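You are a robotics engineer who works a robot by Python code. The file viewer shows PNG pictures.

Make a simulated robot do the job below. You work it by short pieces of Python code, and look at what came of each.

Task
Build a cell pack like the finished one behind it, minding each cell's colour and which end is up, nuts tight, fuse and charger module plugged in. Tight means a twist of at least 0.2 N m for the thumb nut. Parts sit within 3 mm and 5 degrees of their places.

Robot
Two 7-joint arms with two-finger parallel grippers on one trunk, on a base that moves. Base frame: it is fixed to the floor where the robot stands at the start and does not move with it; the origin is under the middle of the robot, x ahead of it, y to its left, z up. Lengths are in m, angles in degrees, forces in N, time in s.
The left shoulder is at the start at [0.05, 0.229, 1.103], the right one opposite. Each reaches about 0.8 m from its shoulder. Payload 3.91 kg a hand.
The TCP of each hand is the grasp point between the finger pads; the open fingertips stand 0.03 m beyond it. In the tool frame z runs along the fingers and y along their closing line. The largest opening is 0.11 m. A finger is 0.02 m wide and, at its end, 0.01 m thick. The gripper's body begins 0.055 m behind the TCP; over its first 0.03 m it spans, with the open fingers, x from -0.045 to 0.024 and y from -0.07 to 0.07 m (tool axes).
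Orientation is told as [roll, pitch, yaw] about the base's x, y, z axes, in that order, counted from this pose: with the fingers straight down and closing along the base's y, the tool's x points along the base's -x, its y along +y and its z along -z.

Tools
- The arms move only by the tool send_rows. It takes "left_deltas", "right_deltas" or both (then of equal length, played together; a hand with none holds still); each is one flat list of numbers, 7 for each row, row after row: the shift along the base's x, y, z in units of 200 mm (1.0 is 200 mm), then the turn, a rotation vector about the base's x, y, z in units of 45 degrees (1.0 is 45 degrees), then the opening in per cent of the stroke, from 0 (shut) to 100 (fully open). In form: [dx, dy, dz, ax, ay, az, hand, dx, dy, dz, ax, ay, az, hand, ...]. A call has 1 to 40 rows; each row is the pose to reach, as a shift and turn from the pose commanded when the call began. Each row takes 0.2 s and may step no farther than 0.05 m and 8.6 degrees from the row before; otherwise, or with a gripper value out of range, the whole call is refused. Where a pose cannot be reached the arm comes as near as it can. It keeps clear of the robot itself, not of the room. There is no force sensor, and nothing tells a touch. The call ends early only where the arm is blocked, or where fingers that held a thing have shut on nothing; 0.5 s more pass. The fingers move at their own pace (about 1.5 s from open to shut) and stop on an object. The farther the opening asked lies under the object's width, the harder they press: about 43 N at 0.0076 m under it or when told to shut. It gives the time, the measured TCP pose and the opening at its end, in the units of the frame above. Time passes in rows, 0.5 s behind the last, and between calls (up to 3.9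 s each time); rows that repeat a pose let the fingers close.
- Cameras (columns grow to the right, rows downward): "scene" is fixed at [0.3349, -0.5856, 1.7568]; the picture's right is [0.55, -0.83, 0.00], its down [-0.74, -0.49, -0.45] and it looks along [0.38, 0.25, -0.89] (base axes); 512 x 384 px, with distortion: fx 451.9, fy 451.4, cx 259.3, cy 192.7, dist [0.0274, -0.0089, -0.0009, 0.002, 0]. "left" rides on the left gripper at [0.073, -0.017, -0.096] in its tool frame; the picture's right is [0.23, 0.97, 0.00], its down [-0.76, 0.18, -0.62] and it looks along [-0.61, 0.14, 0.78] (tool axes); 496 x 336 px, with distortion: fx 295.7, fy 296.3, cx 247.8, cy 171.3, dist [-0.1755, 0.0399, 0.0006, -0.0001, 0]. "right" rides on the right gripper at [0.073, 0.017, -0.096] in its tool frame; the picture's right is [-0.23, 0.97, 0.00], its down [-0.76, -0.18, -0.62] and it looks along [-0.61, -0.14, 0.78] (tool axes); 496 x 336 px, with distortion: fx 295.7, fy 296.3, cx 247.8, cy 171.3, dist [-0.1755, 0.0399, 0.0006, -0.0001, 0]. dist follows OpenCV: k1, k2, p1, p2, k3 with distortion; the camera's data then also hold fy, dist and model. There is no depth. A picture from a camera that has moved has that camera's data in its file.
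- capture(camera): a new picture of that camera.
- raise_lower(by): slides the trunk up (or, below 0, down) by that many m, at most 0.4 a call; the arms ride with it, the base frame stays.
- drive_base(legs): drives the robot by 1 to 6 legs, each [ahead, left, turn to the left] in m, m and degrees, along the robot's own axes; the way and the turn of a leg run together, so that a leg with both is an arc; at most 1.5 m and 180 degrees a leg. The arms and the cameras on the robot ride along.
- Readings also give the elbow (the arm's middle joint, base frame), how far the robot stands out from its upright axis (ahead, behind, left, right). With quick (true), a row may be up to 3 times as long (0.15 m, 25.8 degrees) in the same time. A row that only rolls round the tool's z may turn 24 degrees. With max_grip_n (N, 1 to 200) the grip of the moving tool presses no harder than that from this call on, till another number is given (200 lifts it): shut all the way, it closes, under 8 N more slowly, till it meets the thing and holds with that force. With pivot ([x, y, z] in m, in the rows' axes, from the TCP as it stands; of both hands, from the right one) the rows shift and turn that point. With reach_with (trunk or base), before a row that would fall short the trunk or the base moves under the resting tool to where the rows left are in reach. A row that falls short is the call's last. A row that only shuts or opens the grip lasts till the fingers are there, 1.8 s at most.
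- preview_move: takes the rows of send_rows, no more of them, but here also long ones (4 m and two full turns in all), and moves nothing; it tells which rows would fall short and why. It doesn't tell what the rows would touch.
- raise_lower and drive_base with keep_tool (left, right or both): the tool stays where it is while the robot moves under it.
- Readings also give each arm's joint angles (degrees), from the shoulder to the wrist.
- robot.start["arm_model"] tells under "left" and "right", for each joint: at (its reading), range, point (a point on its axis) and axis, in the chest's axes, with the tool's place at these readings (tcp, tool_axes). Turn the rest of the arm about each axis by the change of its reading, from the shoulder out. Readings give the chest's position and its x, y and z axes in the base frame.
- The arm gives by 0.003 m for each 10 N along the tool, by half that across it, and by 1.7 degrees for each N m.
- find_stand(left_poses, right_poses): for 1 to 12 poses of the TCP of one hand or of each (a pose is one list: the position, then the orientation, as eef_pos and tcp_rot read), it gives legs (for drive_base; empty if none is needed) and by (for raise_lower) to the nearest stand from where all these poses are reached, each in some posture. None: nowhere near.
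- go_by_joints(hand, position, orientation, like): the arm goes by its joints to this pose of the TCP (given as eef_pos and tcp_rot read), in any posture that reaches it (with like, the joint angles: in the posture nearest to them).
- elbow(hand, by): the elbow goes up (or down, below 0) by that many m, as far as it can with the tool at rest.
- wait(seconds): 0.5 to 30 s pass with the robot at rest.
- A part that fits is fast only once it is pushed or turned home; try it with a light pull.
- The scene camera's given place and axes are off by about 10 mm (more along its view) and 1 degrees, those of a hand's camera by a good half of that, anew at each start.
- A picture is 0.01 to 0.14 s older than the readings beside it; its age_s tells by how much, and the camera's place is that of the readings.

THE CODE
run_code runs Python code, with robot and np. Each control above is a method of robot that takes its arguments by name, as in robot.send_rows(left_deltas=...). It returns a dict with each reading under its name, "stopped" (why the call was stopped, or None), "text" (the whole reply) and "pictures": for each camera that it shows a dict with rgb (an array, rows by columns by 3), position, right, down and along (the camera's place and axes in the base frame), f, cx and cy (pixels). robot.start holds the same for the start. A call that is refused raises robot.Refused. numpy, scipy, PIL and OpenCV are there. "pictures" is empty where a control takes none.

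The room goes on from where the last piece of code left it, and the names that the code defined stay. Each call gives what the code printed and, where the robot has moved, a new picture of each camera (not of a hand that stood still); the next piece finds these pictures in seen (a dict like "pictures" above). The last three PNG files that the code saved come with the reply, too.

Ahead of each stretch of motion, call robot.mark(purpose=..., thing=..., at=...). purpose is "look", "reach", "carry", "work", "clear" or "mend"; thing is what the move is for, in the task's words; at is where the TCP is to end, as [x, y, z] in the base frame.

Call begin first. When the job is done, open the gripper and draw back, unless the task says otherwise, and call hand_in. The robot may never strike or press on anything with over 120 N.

Request:
begin()

```text
The code runs in /workdir/runs/start0.
t: 0.0
left_eef_pos: [0.4132, -0.0584, 1.1015]
left_tcp_rot: [0.1, 0.0, 0.0]
left_opening: 0.1101
left_joint angles: [118.2, 3.0, -91.0, 77.9, -62.5, 96.2, -103.8]
left_elbow: [0.3205, 0.2247, 1.2515]
right_eef_pos: [0.2696, -0.3969, 1.0892]
right_tcp_rot: [0.0, 0.0, 0.0]
right_opening: 0.11
right_joint angles: [40.9, 98.6, -7.4, 122.7, -64.5, 113.9, -145.5]
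right_elbow: [0.0382, -0.5349, 1.1519]
trunk travel left (down, up): [-0.323, 0.18]
robot x, y, heading: [-0.0003, 0.0012, 0.0]
stands out: [0.458, 0.295, 0.295, 0.602]
chest position: [0.0009, 0.0009, 1.1038]
chest axes: [[1.0, 0.0, 0.0], [0.0, 1.0, 0.0], [0.0, 0.0, 1.0]]
at 0 s; pictures: scene, right, left
```

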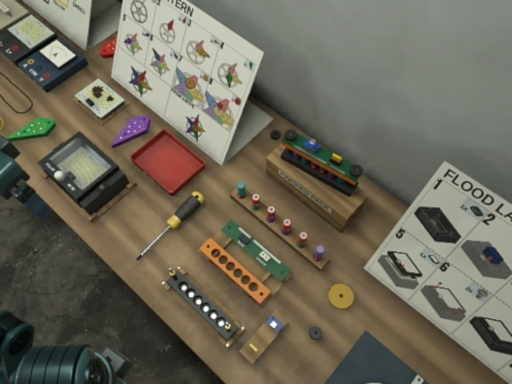

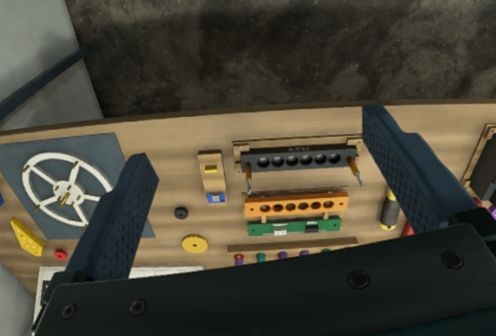

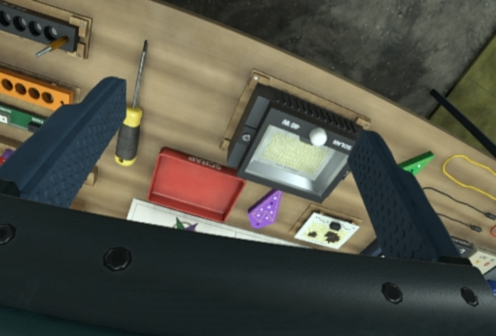

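```python
from PIL import Image
import cv2, json
print(robot.start.keys())
P=robot.start['pictures']
for k,v in P.items():
    print(k,{a:(b if a!='rgb' else b.shape) for a,b in v.items()})
print(robot.start['arm_model'])
def crop(pic,box,s,name):
    im=Image.fromarray(pic['rgb'] if isinstance(pic,dict) else pic).crop(box)
    im=im.resize((int(im.width*s),int(im.height*s)),Image.LANCZOS); im.save(name)
crop(P['scene'],(150,115,380,375),4.5,'a.png')
crop(P['scene'],(255,120,375,235),9,'b.png')
crop(P['right'],(165,125,385,275),5,'c.png')
```

```text
dict_keys(['stopped', 'text', 't', 'left_eef_pos', 'left_tcp_rot', 'left_opening', 'left_joint angles', 'left_elbow', 'right_eef_pos', 'right_tcp_rot', 'right_opening', 'right_joint angles', 'right_elbow', 'trunk travel left (down, up)', 'robot x, y, heading', 'stands out', 'chest position', 'chest axes', 'pictures', 'arm_model'])
scene {'position': array([ 0.3349, -0.5856,  1.7568]), 'right': array([ 0.551 , -0.8345,  0.    ]), 'down': array([-0.7443, -0.4914, -0.4523]), 'along': array([ 0.3774,  0.2492, -0.8919]), 'f': 451.9, 'cx': 259.3, 'cy': 192.7, 'fy': 451.4, 'dist': array([ 0.0274, -0.0089, -0.0009,  0.002 ,  0.    ]), 'model': 'radial', 'age_s': 0.068, 'rgb': (384, 512, 3)}
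right {'position': array([ 0.1974, -0.3795,  1.1845]), 'right': array([ 2.268e-01,  9.740e-01, -1.000e-04]), 'down': array([ 0.7624, -0.1775,  0.6223]), 'along': array([ 0.606 , -0.1414, -0.7828]), 'f': 295.7, 'cx': 247.8, 'cy': 171.3, 'fy': 296.3, 'dist': array([-1.755e-01,  3.990e-02,  6.000e-04, -1.000e-04,  0.000e+00]), 'model': 'radial', 'age_s': 0.021, 'rgb': (336, 496, 3)}
left {'position': array([ 0.3419, -0.076 ,  1.1981]), 'right': array([-2.291e-01,  9.734e-01, -5.000e-04]), 'down': array([0.762 , 0.1797, 0.6221]), 'along': array([ 0.6057,  0.1422, -0.7829]), 'f': 295.7, 'cx': 247.8, 'cy': 171.3, 'fy': 296.3, 'dist': array([-1.755e-01,  3.990e-02,  6.000e-04, -1.000e-04,  0.000e+00]), 'model': 'radial', 'age_s': 0.039, 'rgb': (336, 496, 3)}
{'left': {'at': [118.19, 3.03, -91.0, 77.87, -62.51, 96.19, -103.8], 'range': [[-66.0, 170.0], [-23.0, 147.0], [-147.0, 147.0], [2.0, 144.0], [-164.0, 164.0], [-115.0, 115.0], [-172.0, 172.0]], 'point': [[0.05, 0.1646, 0.0], [0.05, 0.229, 0.0], [0.1319, 0.2339, 0.0439], [0.324, 0.2254, 0.1464], [0.3638, 0.138, 0.166], [0.4125, -0.0588, 0.1881], [0.4126, -0.0589, 0.1331]], 'axis': [[0.0, -1.0, 0.0], [-0.4724, 0.0, 0.8814], [-0.8802, -0.0529, -0.4717], [0.4715, 0.0175, -0.8817], [-0.2386, 0.965, -0.1085], [0.9708, 0.2401, 0.0004], [-0.0006, 0.0006, 1.0]], 'slides': [False, False, False, False, False, False, False], 'tcp': [0.4126, -0.059, -0.0019], 'tool_axes': [[-1.0, -0.0016, -0.0006], [-0.0016, 1.0, -0.0006], [0.0006, -0.0006, -1.0]]}, 'right': {'at': [40.95, 98.58, -7.44, 122.67, -64.51, 113.91, -145.51], 'range': [[-66.0, 170.0], [-23.0, 147.0], [-147.0, 147.0], [2.0, 144.0], [-164.0, 164.0], [-115.0, 115.0], [-172.0, 172.0]], 'point': [[0.05, -0.1646, 0.0], [0.05, -0.229, 0.0], [0.0409, -0.321, 0.0105], [0.0363, -0.5359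, 0.046], [0.1161, -0.5031, 0.0927], [0.2699, -0.3975, 0.1753], [0.2698, -0.3975, 0.1203]], 'axis': [[0.0, -1.0, 0.0], [-0.7553, 0.0, -0.6553], [-0.0978, -0.9888, 0.1127], [-0.5447, 0.148, 0.8255], [0.7539, 0.5175, 0.4047], [-0.566, 0.8244, 0.0001], [-0.0005, -0.0002, -1.0]], 'slides': [False, False, False, False, False, False, False], 'tcp': [0.2698, -0.3976, -0.0147], 'tool_axes': [[-1.0, 0.0003, 0.0005], [0.0003, 1.0, -0.0002], [-0.0005, -0.0002, -1.0]]}}
at 0 s; pictures: a.png, b.png, c.png
```

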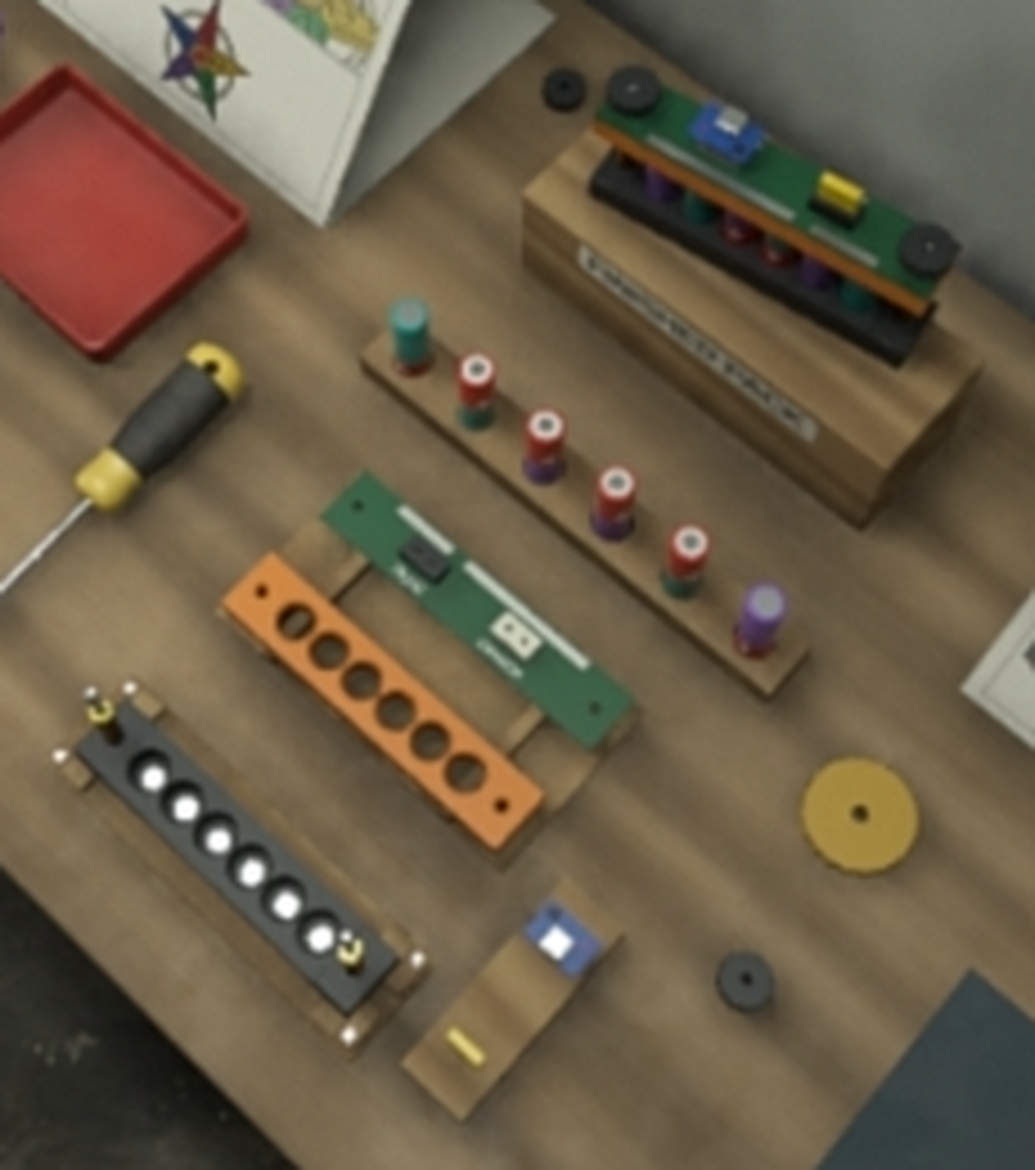

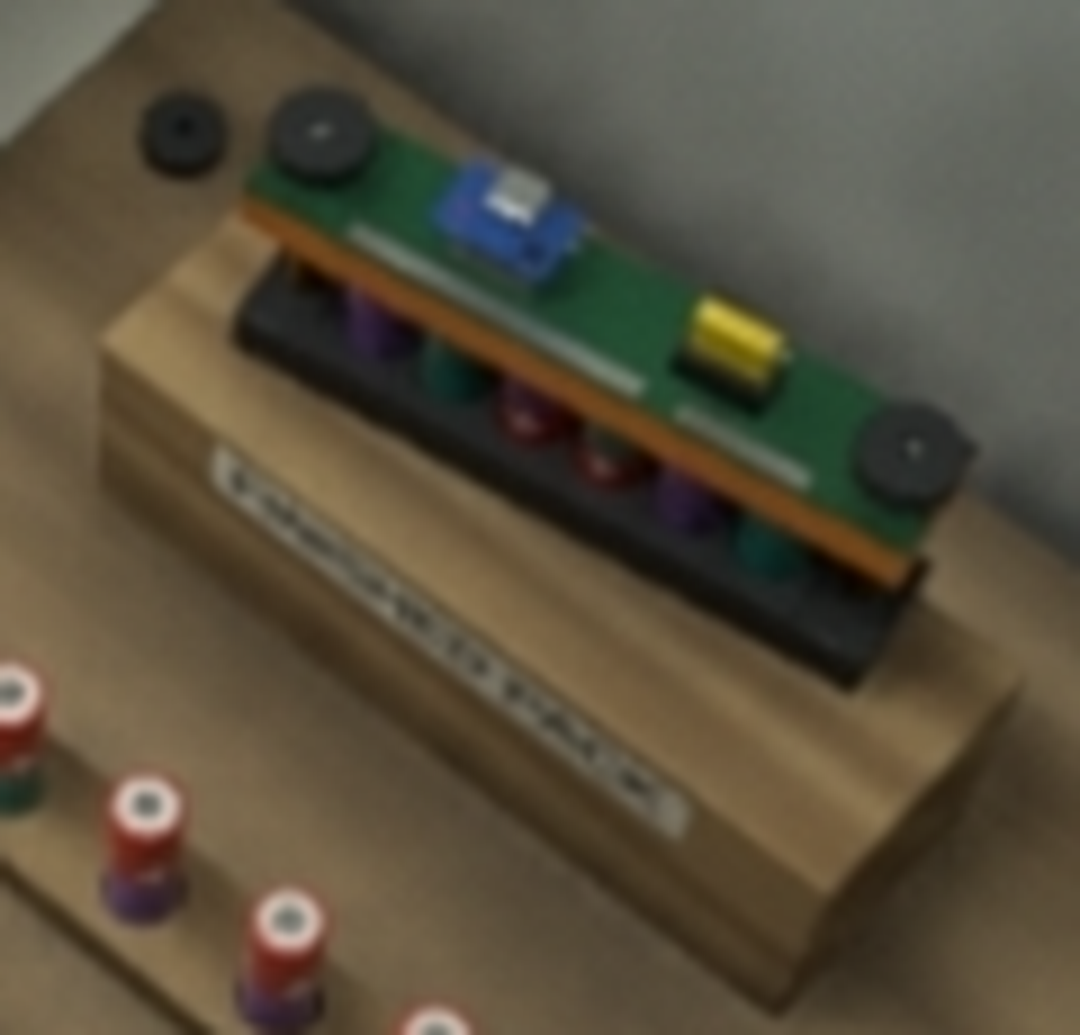

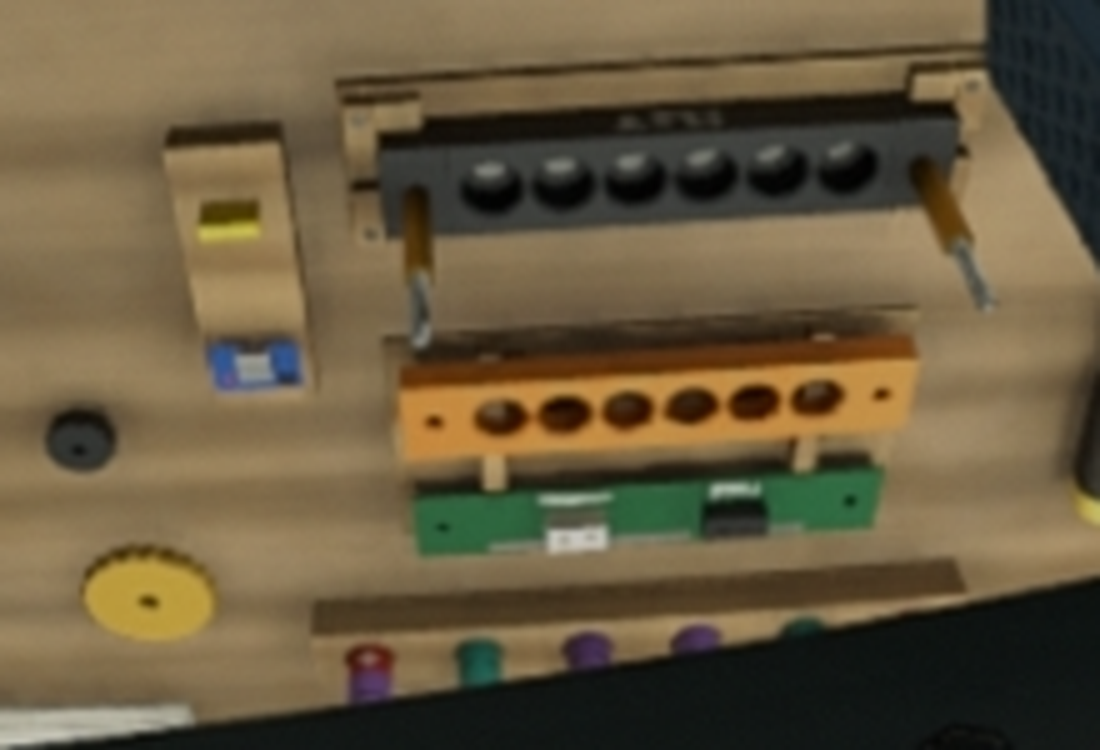

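```python
from scipy.spatial.transform import Rotation as Rot
from scipy.optimize import least_squares
np.set_printoptions(precision=4,suppress=True,linewidth=160)
def KD(p): return np.array([[p['f'],0,p['cx']],[0,p['fy'],p['cy']],[0,0,1.]]),np.array(p['dist'],float)
def camR(p):
    M=np.stack([p['right'],p['down'],p['along']],1); u,s,vt=np.linalg.svd(M); return u@vt
def ray(p,uv):
    K,D=KD(p)
    n=cv2.undistortPointsIter(np.array(uv,float).reshape(-1,1,2),K,D,None,None,(3,100,1e-9)).reshape(-1,2)
    d=np.c_[n,np.ones(len(n))]@camR(p).T
    d/=np.linalg.norm(d,axis=1)[:,None]
    return d if np.ndim(uv)>1 else d[0]
def onz(p,uv,z):
    d=ray(p,uv); o=np.array(p['position'])
    return o+d*((z-o[2])/d[...,2])[...,None]
def proj(p,X):
    K,D=KD(p); Xa=np.array(X,float).reshape(-1,3)
    c=(Xa-p['position'])@camR(p)
    x=c[:,0]/c[:,2]; y=c[:,1]/c[:,2]; r2=x*x+y*y
    k=1+D[0]*r2+D[1]*r2*r2+D[4]*r2**3
    xd=x*k+2*D[2]*x*y+D[3]*(r2+2*x*x); yd=y*k+D[2]*(r2+2*y*y)+2*D[3]*x*y
    uv=np.c_[K[0,0]*xd+K[0,2],K[1,1]*yd+K[1,2]]
    return uv if np.ndim(X)>1 else uv[0]
def tri(obs):
    A=np.zeros((3,3));b=np.zeros(3)
    for p,uv in obs:
        d=ray(p,uv);M=np.eye(3)-np.outer(d,d);A+=M;b+=M@p['position']
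    X=np.linalg.solve(A,b)
    return X,[np.round(proj(p,X)-uv,1) for p,uv in obs]
S=P['scene'];R0=P['right'];L0=P['left']
sa=lambda x,y:(150+x/4.5-0.5,115+y/4.5-0.5)
rc=lambda x,y:(165+x/5-0.5,125+y/5-0.5)
pairs={'gear':(sa(860,813),rc(149,601)),'nut1':(sa(746,978),rc(79,449)),'oh_r':(sa(502,805),rc(434,422)),'oh_l':(sa(262,592),rc(882,394)),
'gh_r':(sa(595,708),rc(443,527)),'gh_l':(sa(357,505),rc(850,500)),'stud_r':(sa(346,936),rc(421,343)),'stud_l':(sa(91,692),rc(988,303)),
'fuse':(sa(466,1046),rc(229,233)),'chg':(sa(556,941),rc(254,368)),'scr1':(sa(349,1035),rc(358,119)),'scr2':(sa(418,959),rc(371,233)),'scr3':(sa(60,757),rc(971,86))}
for k,(a,b) in pairs.items(): print(k,*tri([(S,a),(R0,b)]))
# averaged pictures for less grain
def avgcap(cam,n=6):
    ps=[robot.capture(camera=cam) for i in range(n)]
    p=dict(ps[-1]['pictures'][cam]); p['rgb']=np.mean([q['pictures'][cam]['rgb'].astype(float) for q in ps],0).round().astype(np.uint8)
    p['read']={k:v for k,v in ps[-1].items() if k!='pictures'}
    return p
r=robot.capture(camera='scene'); print(r['text']); print(r.keys())
```

```text
gear [ 0.6258 -0.5921  0.8267] [array([-1.2, -2.4]), array([-2.6, -0.9])]
nut1 [ 0.5333 -0.5849  0.831 ] [array([-1.2, -3.2]), array([-3.4, -1.4])]
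oh_r [ 0.5326 -0.4563  0.8475] [array([-1.2, -2. ]), array([-2.7, -0.8])]
oh_l [ 0.5519 -0.3101  0.8519] [array([-0.5, -0.4]), array([-0.8, -0.1])]
gh_r [ 0.5963 -0.4666  0.8373] [array([-1. , -1.6]), array([-2.1, -0.6])]
gh_l [ 0.6163 -0.3193  0.84  ] [array([-0.2, -0.2]), array([-0.3, -0. ])]
stud_r [ 0.4397 -0.4405  0.9113] [array([-1.6, -2.8]), array([-4.4, -1.3])]
stud_l [ 0.46   -0.2953  0.9142] [array([-0.3, -0.3]), array([-0.7, -0.1])]
fuse [ 0.4396 -0.4986  0.849 ] [array([-1.4, -3.7]), array([-4.7, -1.8])]
chg [ 0.4972 -0.5078  0.8453] [array([-1.3, -2.8]), array([-3.5, -1.3])]
scr1 [ 0.4158 -0.4536  0.8407] [array([-1.4, -3.3]), array([-4.5, -1.6])]
scr2 [ 0.4584 -0.4603  0.838 ] [array([-1.4, -2.9]), array([-3.9, -1.3])]
scr3 [ 0.4375 -0.2818  0.8536] [array([-0.3, -0.3]), array([-0.6, -0. ])]
taken
dict_keys(['stopped', 'text', 'taken', 'pictures'])
at 0 s; pictures: none, as the robot has not moved
```

```python
import time
t0=time.time()
S=avgcap('scene',16); R0=avgcap('right',12); L0=avgcap('left',12)
print(time.time()-t0, S['read'])
def rectify(p,x0,x1,y0,y1,z,res=0.0005):
    xs=np.arange(x1,x0,-res); ys=np.arange(y1,y0,-res)
    Y,X=np.meshgrid(ys,xs)
    uv=proj(p,np.c_[X.ravel(),Y.ravel(),np.full(X.size,z)]).reshape(*X.shape,2).astype(np.float32)
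    return cv2.remap(p['rgb'],uv[...,0],uv[...,1],cv2.INTER_CUBIC)
def grid(im,x0,x1,y0,y1,res,step):
    im=im.copy()
    for x in np.arange(np.ceil(x0/step)*step,x1,step):
        r=int(round((x1-x)/res)); cv2.line(im,(0,r),(12,r),(255,255,0),1); cv2.putText(im,'%.3f'%x,(14,r+4),0,0.4,(255,255,0),1)
        for y in np.arange(np.ceil(y0/step)*step,y1,step):
            c=int(round((y1-y)/res)); cv2.drawMarker(im,(c,r),(0,255,255),0,5,1)
    for y in np.arange(np.ceil(y0/step)*step,y1,step):
        c=int(round((y1-y)/res)); cv2.line(im,(c,0),(c,12),(255,255,0),1); cv2.putText(im,'%.3f'%y,(c-22,24),0,0.4,(255,255,0),1)
    return im
def top(p,x0,x1,y0,y1,z,res,name,step=0.05):
    Image.fromarray(grid(rectify(p,x0,x1,y0,y1,z,res),x0,x1,y0,y1,res,step)).save(name)
top(S,0.3,1.05,-0.8,0.0,0.82,0.0007,'a.png')
crop(S,(255,120,375,235),9,'b.png')
crop(L0,(0,0,130,190),6,'c.png')
```

```text
14.893412590026855 {'stopped': None, 'text': 'taken', 'taken': ''}
at 0 s; pictures: a.png, b.png, c.png
```

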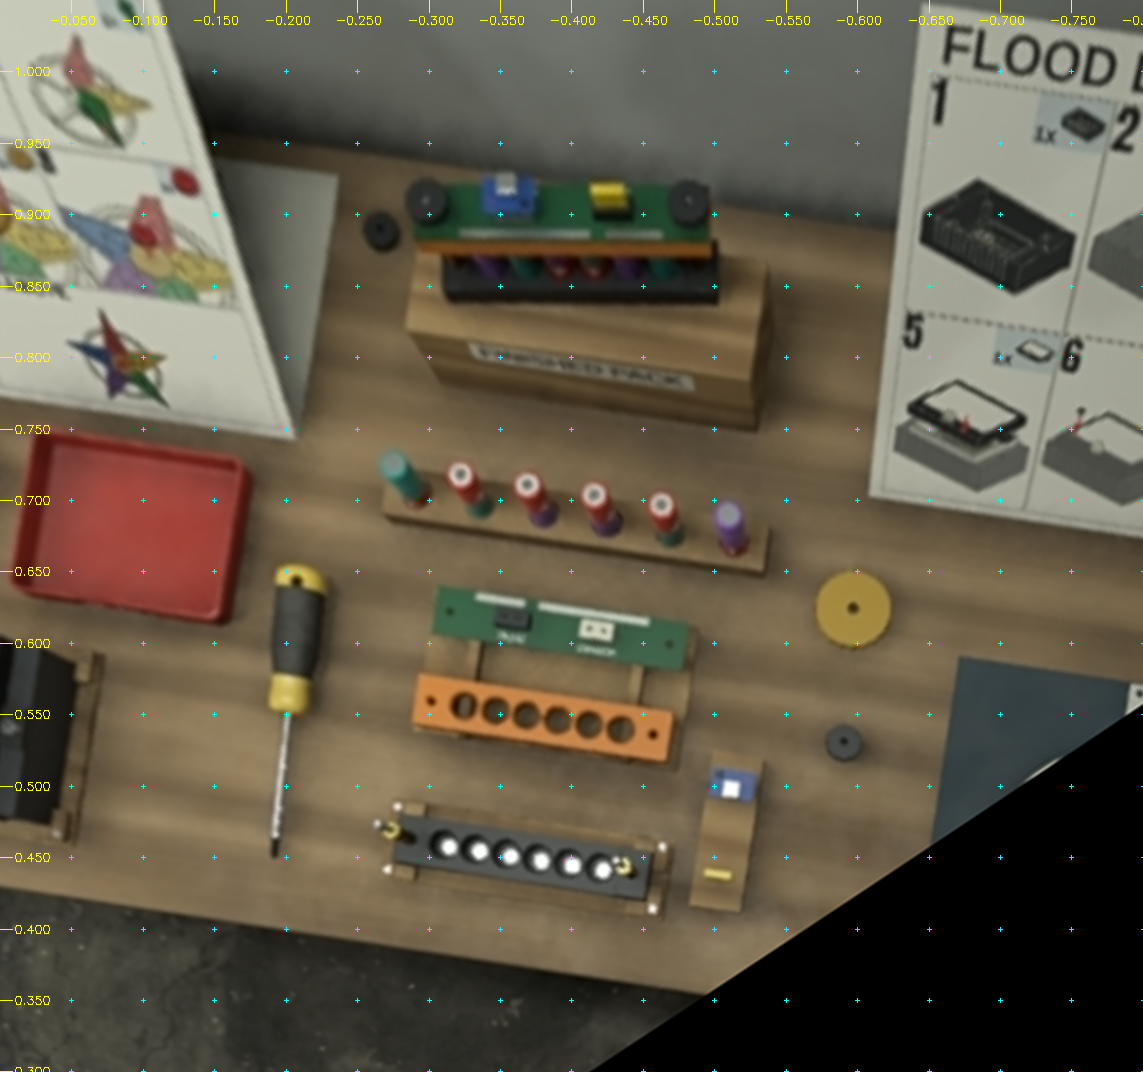

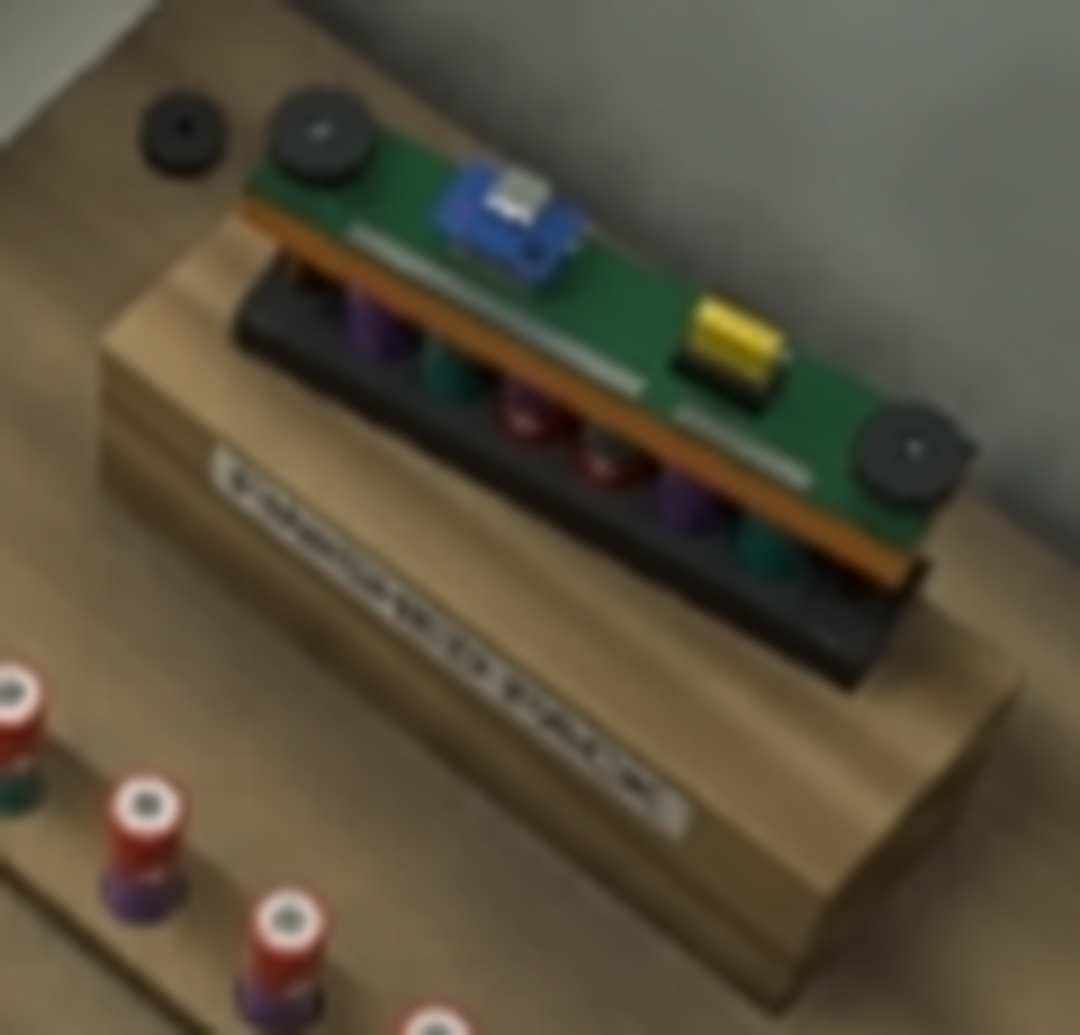

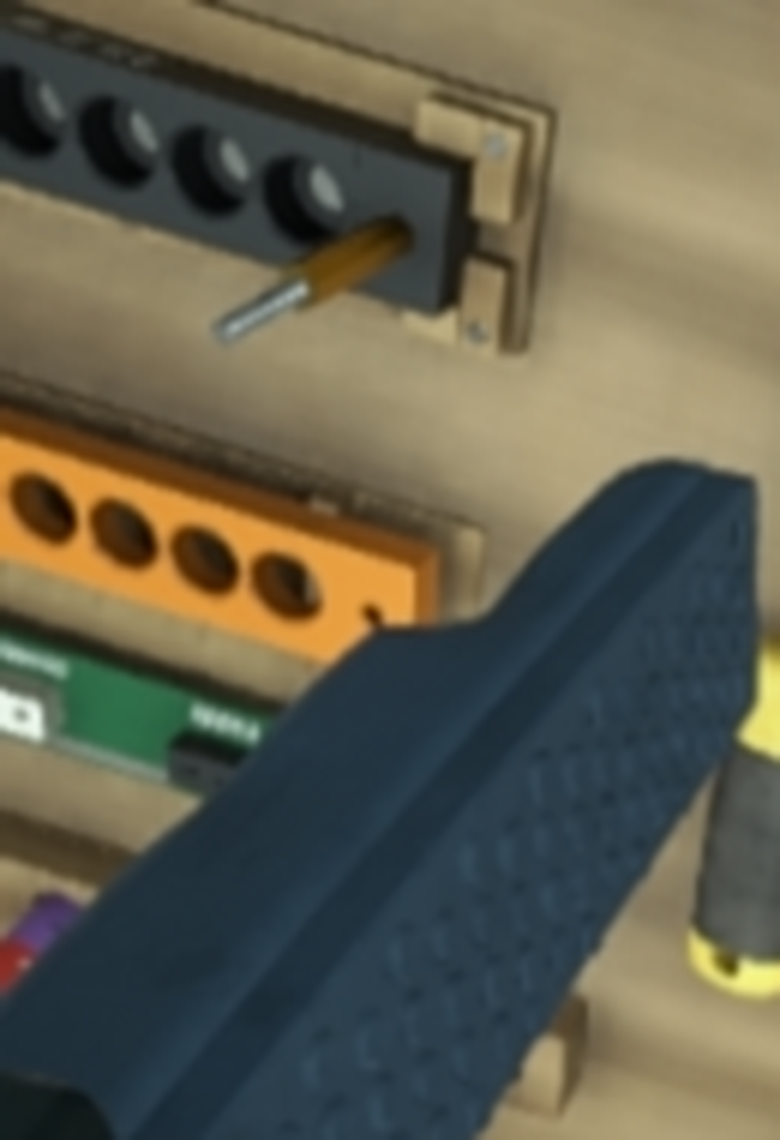

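```python
AM=robot.start['arm_model']
R_DOWN=np.diag([-1.,1,-1])
def rpy2R(o): return Rot.from_euler('xyz',o,degrees=True).as_matrix()@R_DOWN
def R2rpy(R): return Rot.from_matrix(R@R_DOWN.T).as_euler('xyz',degrees=True)
def fk(q,side='right',pts=False):
    m=AM[side]; R=np.eye(3); t=np.zeros(3); P_=[]
    for i in range(7):
        a=np.array(m['axis'][i]); a/=np.linalg.norm(a); p=np.array(m['point'][i])
        P_.append(R@p+t)
        Ri=Rot.from_rotvec(a*np.radians(q[i]-m['at'][i])).as_matrix()
        t=R@(p-Ri@p)+t; R=R@Ri
    out=(R@np.array(m['tcp'])+t, R@np.array(m['tool_axes']).T)
    return out+(np.array(P_),) if pts else out
print(fk(robot.start['right_joint angles']))
main=[[0.70,-0.29,0.90,0,0,-98],[0.67,-0.515,0.90,0,0,-98],[0.70,-0.29,1.02,0,0,-98],[0.67,-0.515,1.02,0,0,-98],[0.46,-0.295,0.93,0,0,-98],[0.44,-0.44,0.93,0,0,-98],[0.45,-0.37,1.02,0,0,-98],[0.44,-0.5,0.87,0,0,-98],[0.53,-0.59,0.853,0,0,-98]]
print(robot.find_stand(right_poses=main)['text'])
print(robot.find_stand(right_poses=main+[[0.888,-0.267,0.853,0,0,-8]])['text'])
print(robot.find_stand(right_poses=[[0.888,-0.267,0.853,0,0,-8]])['text'])
def gam(im,g=0.6): return (255*(im/255.)**g).astype(np.uint8)
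crop(gam(S['rgb']),(0,0,512,384),2.4,'a.png')
crop(gam(R0['rgb']),(0,0,496,336),2.4,'b.png')
crop(gam(L0['rgb']),(0,0,496,336),2.4,'c.png')
```

```text
(array([ 0.2697, -0.3975, -0.0147]), array([[-1.    ,  0.0001, -0.0007],
       [ 0.0001,  1.    , -0.0006],
       [ 0.0007, -0.0006, -1.    ]]))
legs: [[0.075, -0.15, 0.0], [0.0, 0.0, 30.0]]
by: 0.0
legs: [[0.225, 0.0, 0.0], [0.0, 0.0, 30.0]]
by: -0.2
legs: [[0.225, -0.075, 0.0], [0.0, 0.0, 30.0]]
by: 0.0
at 0 s; pictures: scene, a.png, b.png, c.png
```

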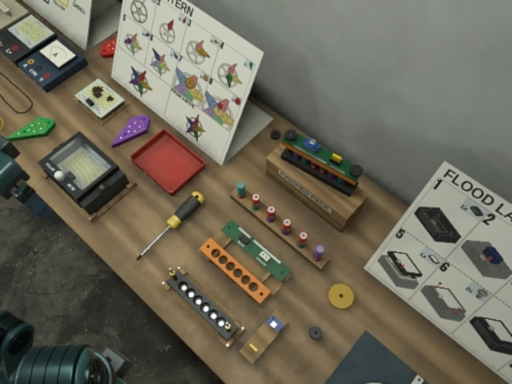

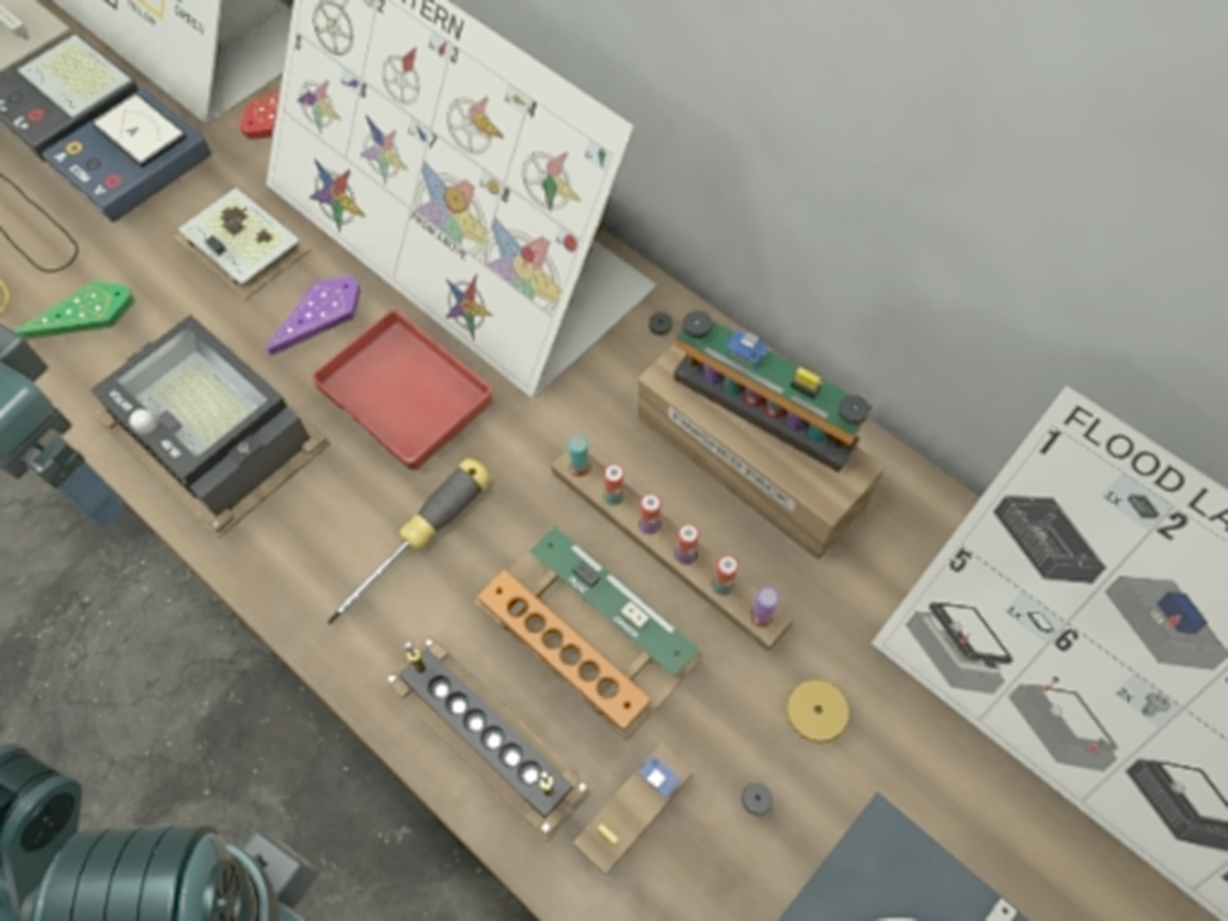

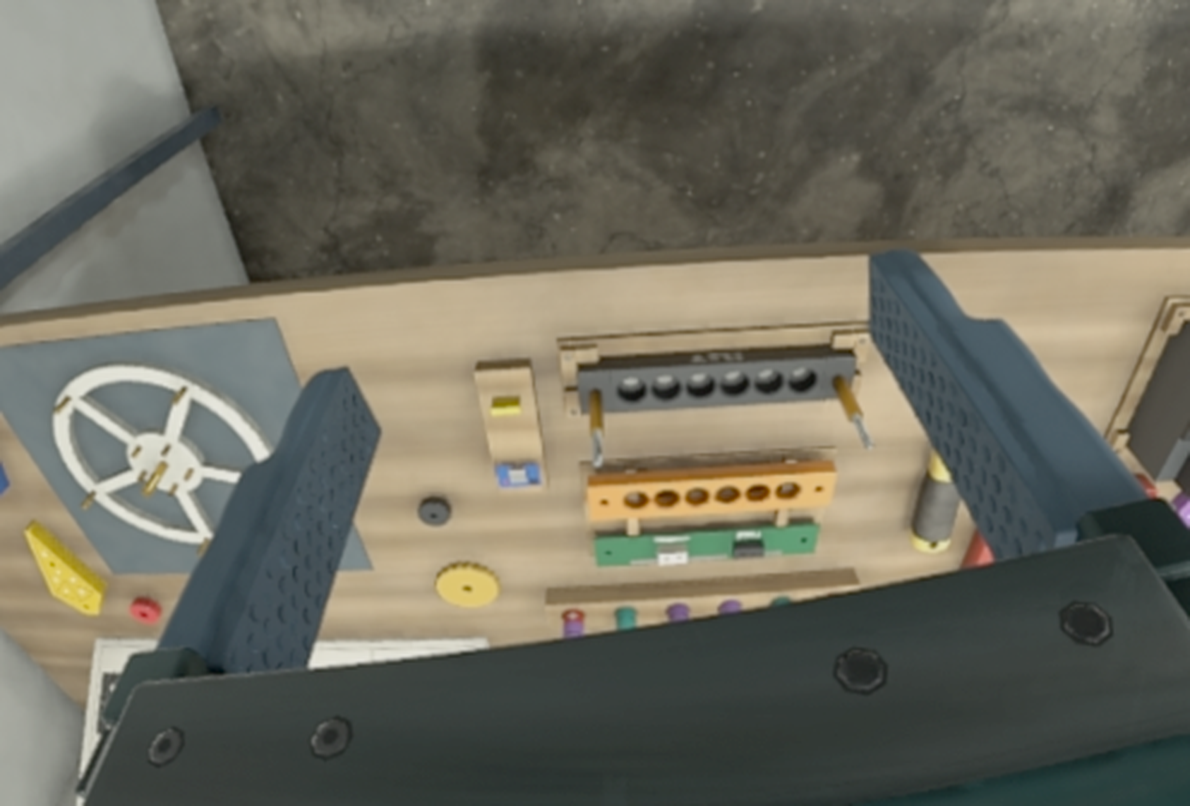

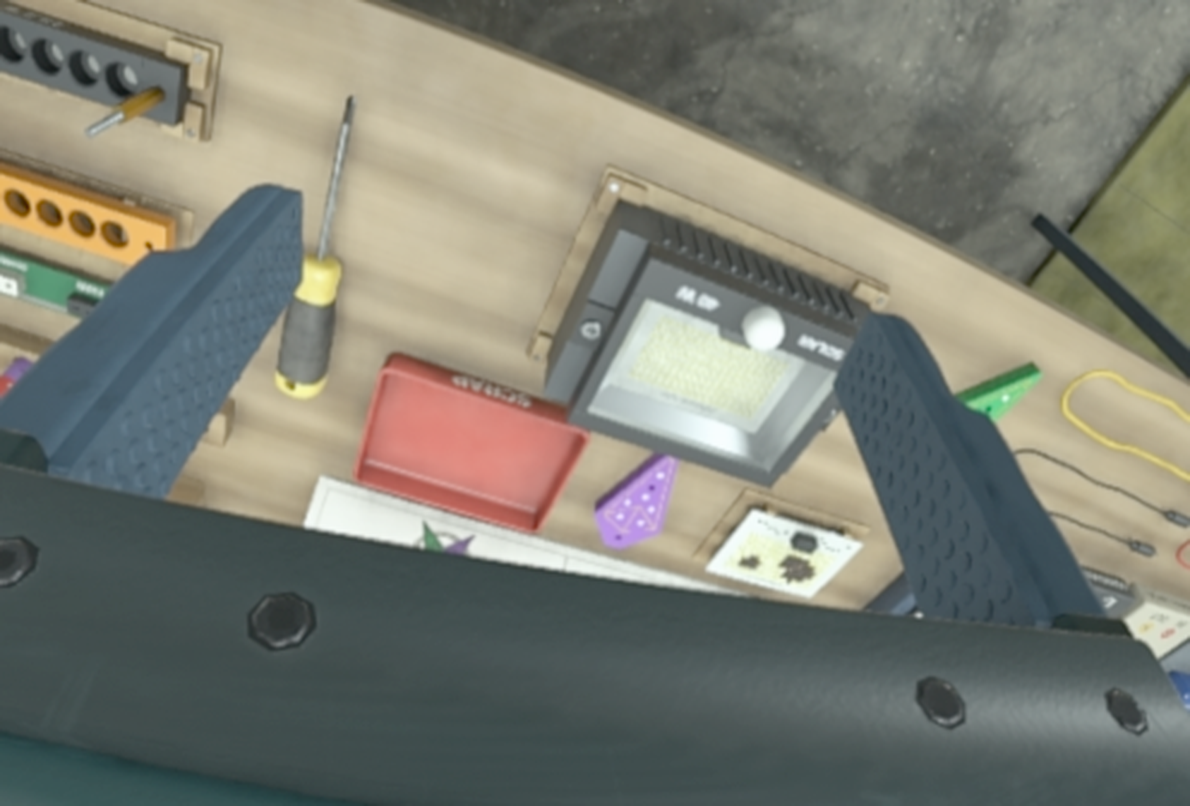

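```python
r=robot.preview_move(right_deltas=[0.9,0.1,-0.4,0,0,-98/45,50]); print(r)
RNG=np.array(AM['right']['range'])
def Rz(a): return Rot.from_euler('z',a,degrees=True).as_matrix()
def ik(pos,R,q0,base,cz=1.103,w=0.02):
    B=Rz(base[2]); pc=B.T@(np.array(pos)-[base[0],base[1],cz]); Rc=B.T@R
    mid=RNG.mean(1); half=(RNG[:,1]-RNG[:,0])/2
    def f(q):
        p,Rq=fk(q); u=(q-mid)/half
        return np.r_[(p-pc)*10,np.cross(Rq[:,2],Rc[:,2])*2,w*u[:6]**3, 0.001*u[6]]
    s=least_squares(f,np.clip(q0,RNG[:,0]+1,RNG[:,1]-1),bounds=(RNG[:,0],RNG[:,1]),max_nfev=40)
    p,Rq,Pp=fk(s.x,pts=True)
    yaw=R2rpy(B@Rq)[2]
    return s.x,np.linalg.norm(p-pc),B@Pp[3]+[base[0],base[1],cz],yaw
q0=np.array(robot.start['right_joint angles'])
for base in [(0.11,-0.10,5),(0.12,-0.03,10),(0.22,0.08,10)]:
    print(base, Rz(base[2])@[0.05,-0.229,0]+[base[0],base[1],0])
    for ps in main+[[0.888,-0.267,0.853,0,0,-8]]:
        q,e,el,yaw=ik(ps[:3],rpy2R(ps[3:]),q0,base)
        print(ps[:3],np.round(q),round(e,4),np.round(el,2),round(yaw))
```

```text
{'stopped': None, 'text': 'every row is in reach', 'every row is in reach': '', 'pictures': {}}
(0.11, -0.1, 5) [ 0.1798 -0.3238  0.    ]
[0.7, -0.29, 0.9] [  94.   35. -100.   70.  -84.   84.  -72.] 0.0 [ 0.46 -0.46  1.12] -69
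[0.67, -0.515, 0.9] [  82.   60.  -80.   69.  -95.   92. -166.] 0.0001 [ 0.37 -0.57  1.08] -1
[0.7, -0.29, 1.02] [ -66.  147.   67.   68.  -68.   89. -172.] 0.0028 [ 0.44 -0.45  1.21] 28
[0.67, -0.515, 1.02] [107.  57. -98.  65. -85. 100. -39.] 0.0001 [ 0.38 -0.56  1.15] -129
[0.46, -0.295, 0.93] [101.  63. -98. 133. -85.  88.  10.] 0.0 [ 0.36 -0.58  1.13] -116
[0.44, -0.44, 0.93] [  6. 112. -14. 132. -78.  71.  10.] 0.0 [ 0.21 -0.61  1.22] -149
[0.45, -0.37, 1.02] [114.  77. -93. 130. -72. 102. -12.] 0.0 [ 0.29 -0.61  1.14] -108
[0.44, -0.5, 0.87] [ 14. 109. -35. 125. -85.  63.   7.] 0.0 [ 0.2  -0.62  1.2 ] -156
[0.53, -0.59, 0.853] [ 51.  88. -61.  94. -92.  81.  11.] 0.0 [ 0.24 -0.63  1.09] -180
[0.888, -0.267, 0.853] [  83.    4.  -74.    8. -107.   71. -172.] 0.0546 [ 0.49 -0.3   1.07] 0
(0.12, -0.03, 10) [ 0.209  -0.2468  0.    ]
[0.7, -0.29, 0.9] [  89.   54.  -90.   80.  -91.   89. -146.] 0.0002 [ 0.44 -0.45  1.1 ] 2
[0.67, -0.515, 0.9] [  83.   72.  -82.   66.  -92.   90. -149.] 0.0 [ 0.37 -0.51  1.09] -28
[0.7, -0.29, 1.02] [ 112.   51. -105.   76.  -77.   96. -124.] 0.0 [ 0.44 -0.44  1.18] -22
[0.67, -0.515, 1.02] [-36. 124.  16.  62. -54.  83.  64.] 0.0 [ 0.37 -0.47  1.24] 111
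[0.46, -0.295, 0.93] [ 73.  88. -68. 138. -87.  94.  21.] 0.0 [ 0.29 -0.55  1.1 ] -140
[0.44, -0.44, 0.93] [ 44. 120. -56. 128. -78.  72.   2.] 0.0 [ 0.17 -0.54  1.21] -158
[0.45, -0.37, 1.02] [ 32. 120. -23. 131. -63.  83.   3.] 0.0 [ 0.19 -0.53  1.24] -148
[0.44, -0.5, 0.87] [ 39. 118. -67. 119. -81.  60.  -3.] 0.0 [ 0.18 -0.54  1.21] -164
[0.53, -0.59, 0.853] [  8. 106. -39.  86. -69.  62.   1.] 0.0 [ 0.27 -0.54  1.18] 173
[0.888, -0.267, 0.853] [  83.   15.  -70.    8. -109.   76. -169.] 0.0377 [ 0.52 -0.26  1.07] -9
(0.22, 0.08, 10) [ 0.309  -0.1368  0.    ]
[0.7, -0.29, 0.9] [ 77.  80. -78. 101. -92.  90.  -7.] 0.0 [ 0.43 -0.42  1.09] -143
[0.67, -0.515, 0.9] [ -5.  99. -10.  70. -77.  79.  65.] 0.0 [ 0.39 -0.44  1.14] 103
[0.7, -0.29, 1.02] [112.  78. -96.  97. -84. 105. -35.] 0.0001 [ 0.44 -0.42  1.13] -115
[0.67, -0.515, 1.02] [ 96.  87. -75.  66. -99. 110.  12.] 0.0001 [ 0.4  -0.43  1.11] 155
[0.46, -0.295, 0.93] [ 63. 129. -70. 144. -80.  76.  25.] 0.0038 [ 0.19 -0.41  1.19] -179
[0.44, -0.44, 0.93] [ 65. 138. -80. 122. -78.  74. -19.] 0.0 [ 0.15 -0.39  1.2 ] -168
[0.45, -0.37, 1.02] [ 71. 137. -60. 130. -68.  94. -13.] 0.0 [ 0.15 -0.39  1.18] -159
[0.44, -0.5, 0.87] [ 39. 132. -86. 109. -65.  49. -18.] 0.0 [ 0.23 -0.4   1.25] 176
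[0.53, -0.59, 0.853] [ 22. 113. -70.  75. -52.  56.  -6.] 0.0 [ 0.33 -0.43  1.2 ] 151
[0.888, -0.267, 0.853] [ 84.  39. -92.  33. -88.  83.   6.] 0.0 [ 0.59 -0.27  1.08] 178
at 0 s; pictures: scene
```

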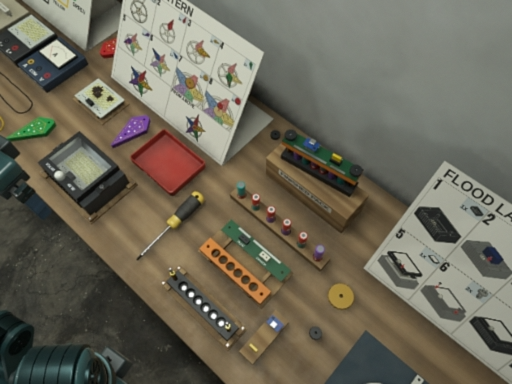

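```python
robot.mark(purpose='reach',thing='purple cell',at=[0.68,-0.425,0.90])
r=robot.drive_base(legs=[[0.005,-0.14,25]])
print(r['text'])
V={}
V['v1']=avgcap('right',4); V['v1']['r']=r
print({k:v for k,v in V['v1'].items() if k not in('rgb','r')})
crop(V['v1'],(0,0,496,336),2.4,'a.png')
```

```text
t: 2.0
left_eef_pos: [0.4325, -0.0095, 1.1011]
left_tcp_rot: [0.0, 0.0, 25.5]
left_opening: 0.1101
left_joint angles: [118.2, 3.0, -91.0, 77.9, -62.5, 96.2, -103.8]
left_elbow: [0.2307, 0.2105, 1.2481]
right_eef_pos: [0.4502, -0.3772, 1.0876]
right_tcp_rot: [0.0, 0.0, 25.4]
right_opening: 0.11
right_joint angles: [40.9, 98.6, -7.4, 122.7, -64.5, 113.9, -145.5]
right_elbow: [0.2972, -0.6, 1.1481]
trunk travel left (down, up): [-0.323, 0.18]
robot x, y, heading: [0.0368, -0.1342, 25.1]
stands out: [0.458, 0.295, 0.295, 0.602]
chest position: [0.0355, -0.1351, 1.1032]
chest axes: [[0.9033, 0.4291, 0.0002], [-0.4291, 0.9033, 0.0], [-0.0002, -0.0001, 1.0]]
{'position': array([ 0.3769, -0.3918,  1.184 ]), 'right': array([-0.2122,  0.9772, -0.0002]), 'down': array([0.7647, 0.1662, 0.6226]), 'along': array([ 0.6084,  0.132 , -0.7826]), 'f': 295.7, 'cx': 247.8, 'cy': 171.3, 'fy': 296.3, 'dist': array([-0.1755,  0.0399,  0.0006, -0.0001,  0.    ]), 'model': 'radial', 'age_s': 0.042, 'read': {'stopped': None, 'text': 'taken', 'taken': ''}}
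at 2 s; pictures: scene, right, left, a.png
```

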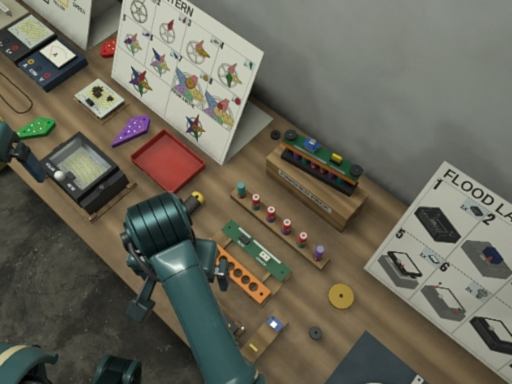

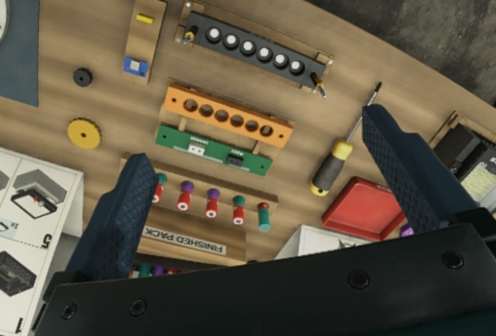

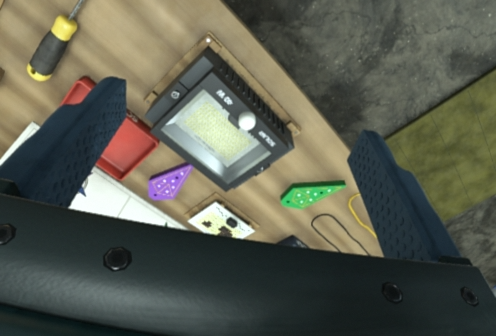

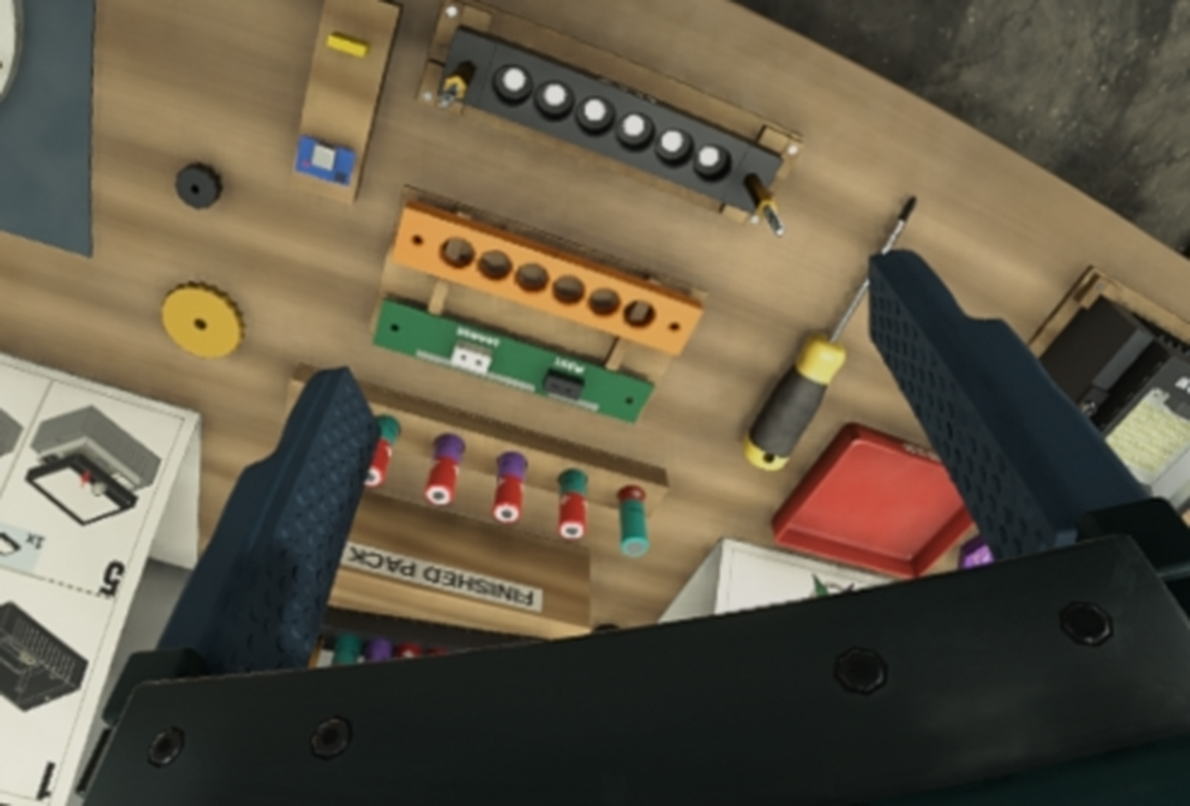

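```python
V['v0']=R0; V['v0']['r']=robot.start
MR0=R_DOWN.T@camR(R0); MT0=np.array([0.0725,0.0172,-0.096])
def toolpose(p):
    R=camR(p)@MR0.T; return np.array(p['position'])-R@MT0,R
print(toolpose(V['v1'])[0],R2rpy(toolpose(V['v1'])[1]))
CMD={'p':toolpose(V['v1'])[0],'R':rpy2R([0,0,25.37]),'o':0.110}
LOG=[]
def W(p=None,yaw=None,o=None,v=0.045,r=0.0,R=None,dp=None): return dict(p=p,yaw=yaw,o=o,v=v,r=r,R=R,dp=dp)
def plan(wps,acc=0.025):
    pts=[np.r_[CMD['p'],0,0,0,CMD['o']]]; vs=[]; rs=[0]
    for w in wps:
        q=pts[-1].copy()
        if w['p'] is not None: q[:3]=w['p']
        if w['dp'] is not None: q[:3]+=w['dp']
        R=w['R'] if w['R'] is not None else (rpy2R([0,0,w['yaw']]) if w['yaw'] is not None else None)
        if R is not None: q[3:6]=Rot.from_matrix(R@CMD['R'].T).as_rotvec(degrees=True)
        if w['o'] is not None: q[6]=w['o']
        pts.append(q); vs.append(w['v']); rs.append(w['r'])
    L=lambda a,b:max(np.linalg.norm(a[:3]-b[:3]),np.linalg.norm(a[3:6]-b[3:6])*0.045/8.2,1e-6)
    dense=[pts[0]]; dv=[vs[0]]; cur=pts[0]
    for i in range(1,len(pts)):
        if i<len(pts)-1 and rs[i]>0:
            a=pts[i]+(cur-pts[i])*min(rs[i]/L(cur,pts[i]),1.0); b=pts[i]+(pts[i+1]-pts[i])*min(rs[i]/L(pts[i],pts[i+1]),0.5 if rs[i+1]>0 else 1.0)
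        else: a=b=pts[i]
        for t in np.linspace(0,1,41)[1:]: dense.append(cur+(a-cur)*t); dv.append(vs[i-1])
        if a is not b:
            for t in np.linspace(0,1,21)[1:]: dense.append((1-t)**2*a+2*t*(1-t)*pts[i]+t*t*b); dv.append(vs[i-1]*(1-t)+vs[i]*t)
        cur=b
    dense=np.array(dense); v=np.array(dv,float); ds=np.array([L(a,b) for a,b in zip(dense[:-1],dense[1:])])
    v[0]=v[-1]=0.001
    for i in range(1,len(v)): v[i]=min(v[i],np.sqrt(v[i-1]**2+2*acc*ds[i-1]))
    for i in range(len(v)-2,-1,-1): v[i]=min(v[i],np.sqrt(v[i+1]**2+2*acc*ds[i]))
    T=np.r_[0,np.cumsum(ds/(0.5*(v[1:]+v[:-1])))]
    n=max(1,int(np.ceil(T[-1]-0.05))); ts=np.arange(1,n+1)*T[-1]/n
    return np.stack([np.interp(ts,T,dense[:,k]) for k in range(7)],1)
def flat(rows):
    d=np.c_[(rows[:,:3]-CMD['p'])/0.2,rows[:,3:6]/45,np.clip(rows[:,6]/0.11*100,0,100)]
    return [float(round(x,6)) for x in d.ravel()]
def send(rows,quiet=False,**kw):
    global last
    r=robot.send_rows(right_deltas=flat(rows),**kw)
    CMD['p']=rows[-1,:3].copy(); CMD['R']=Rot.from_rotvec(rows[-1,3:6],degrees=True).as_matrix()@CMD['R']; CMD['o']=rows[-1,6]
    last=r; LOG.append((CMD['p'].copy(),CMD['R'].copy(),{k:v for k,v in r.items() if k!='pictures'}))
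    if not quiet or r['stopped']:
        print('t',r['t'],'rows',len(rows),'STOP' if r['stopped'] else '',r['stopped'] or '','cmd',CMD['p'],np.round(R2rpy(CMD['R']),2),'| pos',r['right_eef_pos'],r['right_tcp_rot'],'open',r['right_opening'],'q',r['right_joint angles'],'elb',r['right_elbow'],'chest',r['chest position'])
    return r
def go(*wps,acc=0.025,**kw): return send(plan(wps,acc),**kw)
def pre(*wps): 
    r=robot.preview_move(right_deltas=flat(plan(wps))); print(r['text']); return r
def grip(o,n=1,**kw): return send(np.array([np.r_[CMD['p'],0,0,0,o]]*n),**kw)
def snap(name,n=4):
    p=avgcap('right',n); p['r']={k:v for k,v in last.items() if k!='pictures'}; p['cmd']=(CMD['p'].copy(),CMD['R'].copy()); V[name]=p
    t,R=toolpose(p); print(name,'cam-tool',t,np.round(R2rpy(R),2),'minus cmd mm',np.round((t-CMD['p'])*1000,1)); return p
w=[W([0.62,-0.41,1.06],-22)]
if 'every row' in pre(*w)['text']:
    r=go(*w); print(r['pictures'].keys()); snap('v2')
    crop(V['v2'],(0,0,496,336),2.4,'a.png')
```

```text
[ 0.4498 -0.3763  1.088 ] [-0.0057 -0.0199 25.3652]
every row is in reach
t 4.1 rows 8   cmd [ 0.62 -0.41  1.06] [  0.   0. -22.] | pos [0.6203, -0.4104, 1.0615] [-0.3, 0.1, -21.8] open 0.11 q [-14.8, 120.2, 12.4, 85.6, -60.8, 88.3, -130.4] elb [0.3455, -0.5335, 1.2501] chest [0.0358, -0.1353, 1.1031]
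dict_keys([])
v2 cam-tool [ 0.6196 -0.4092  1.0619] [ -0.28  -0.06 -21.77] minus cmd mm [-0.4  0.8  1.9]
at 4 s; pictures: scene, right, a.png
```

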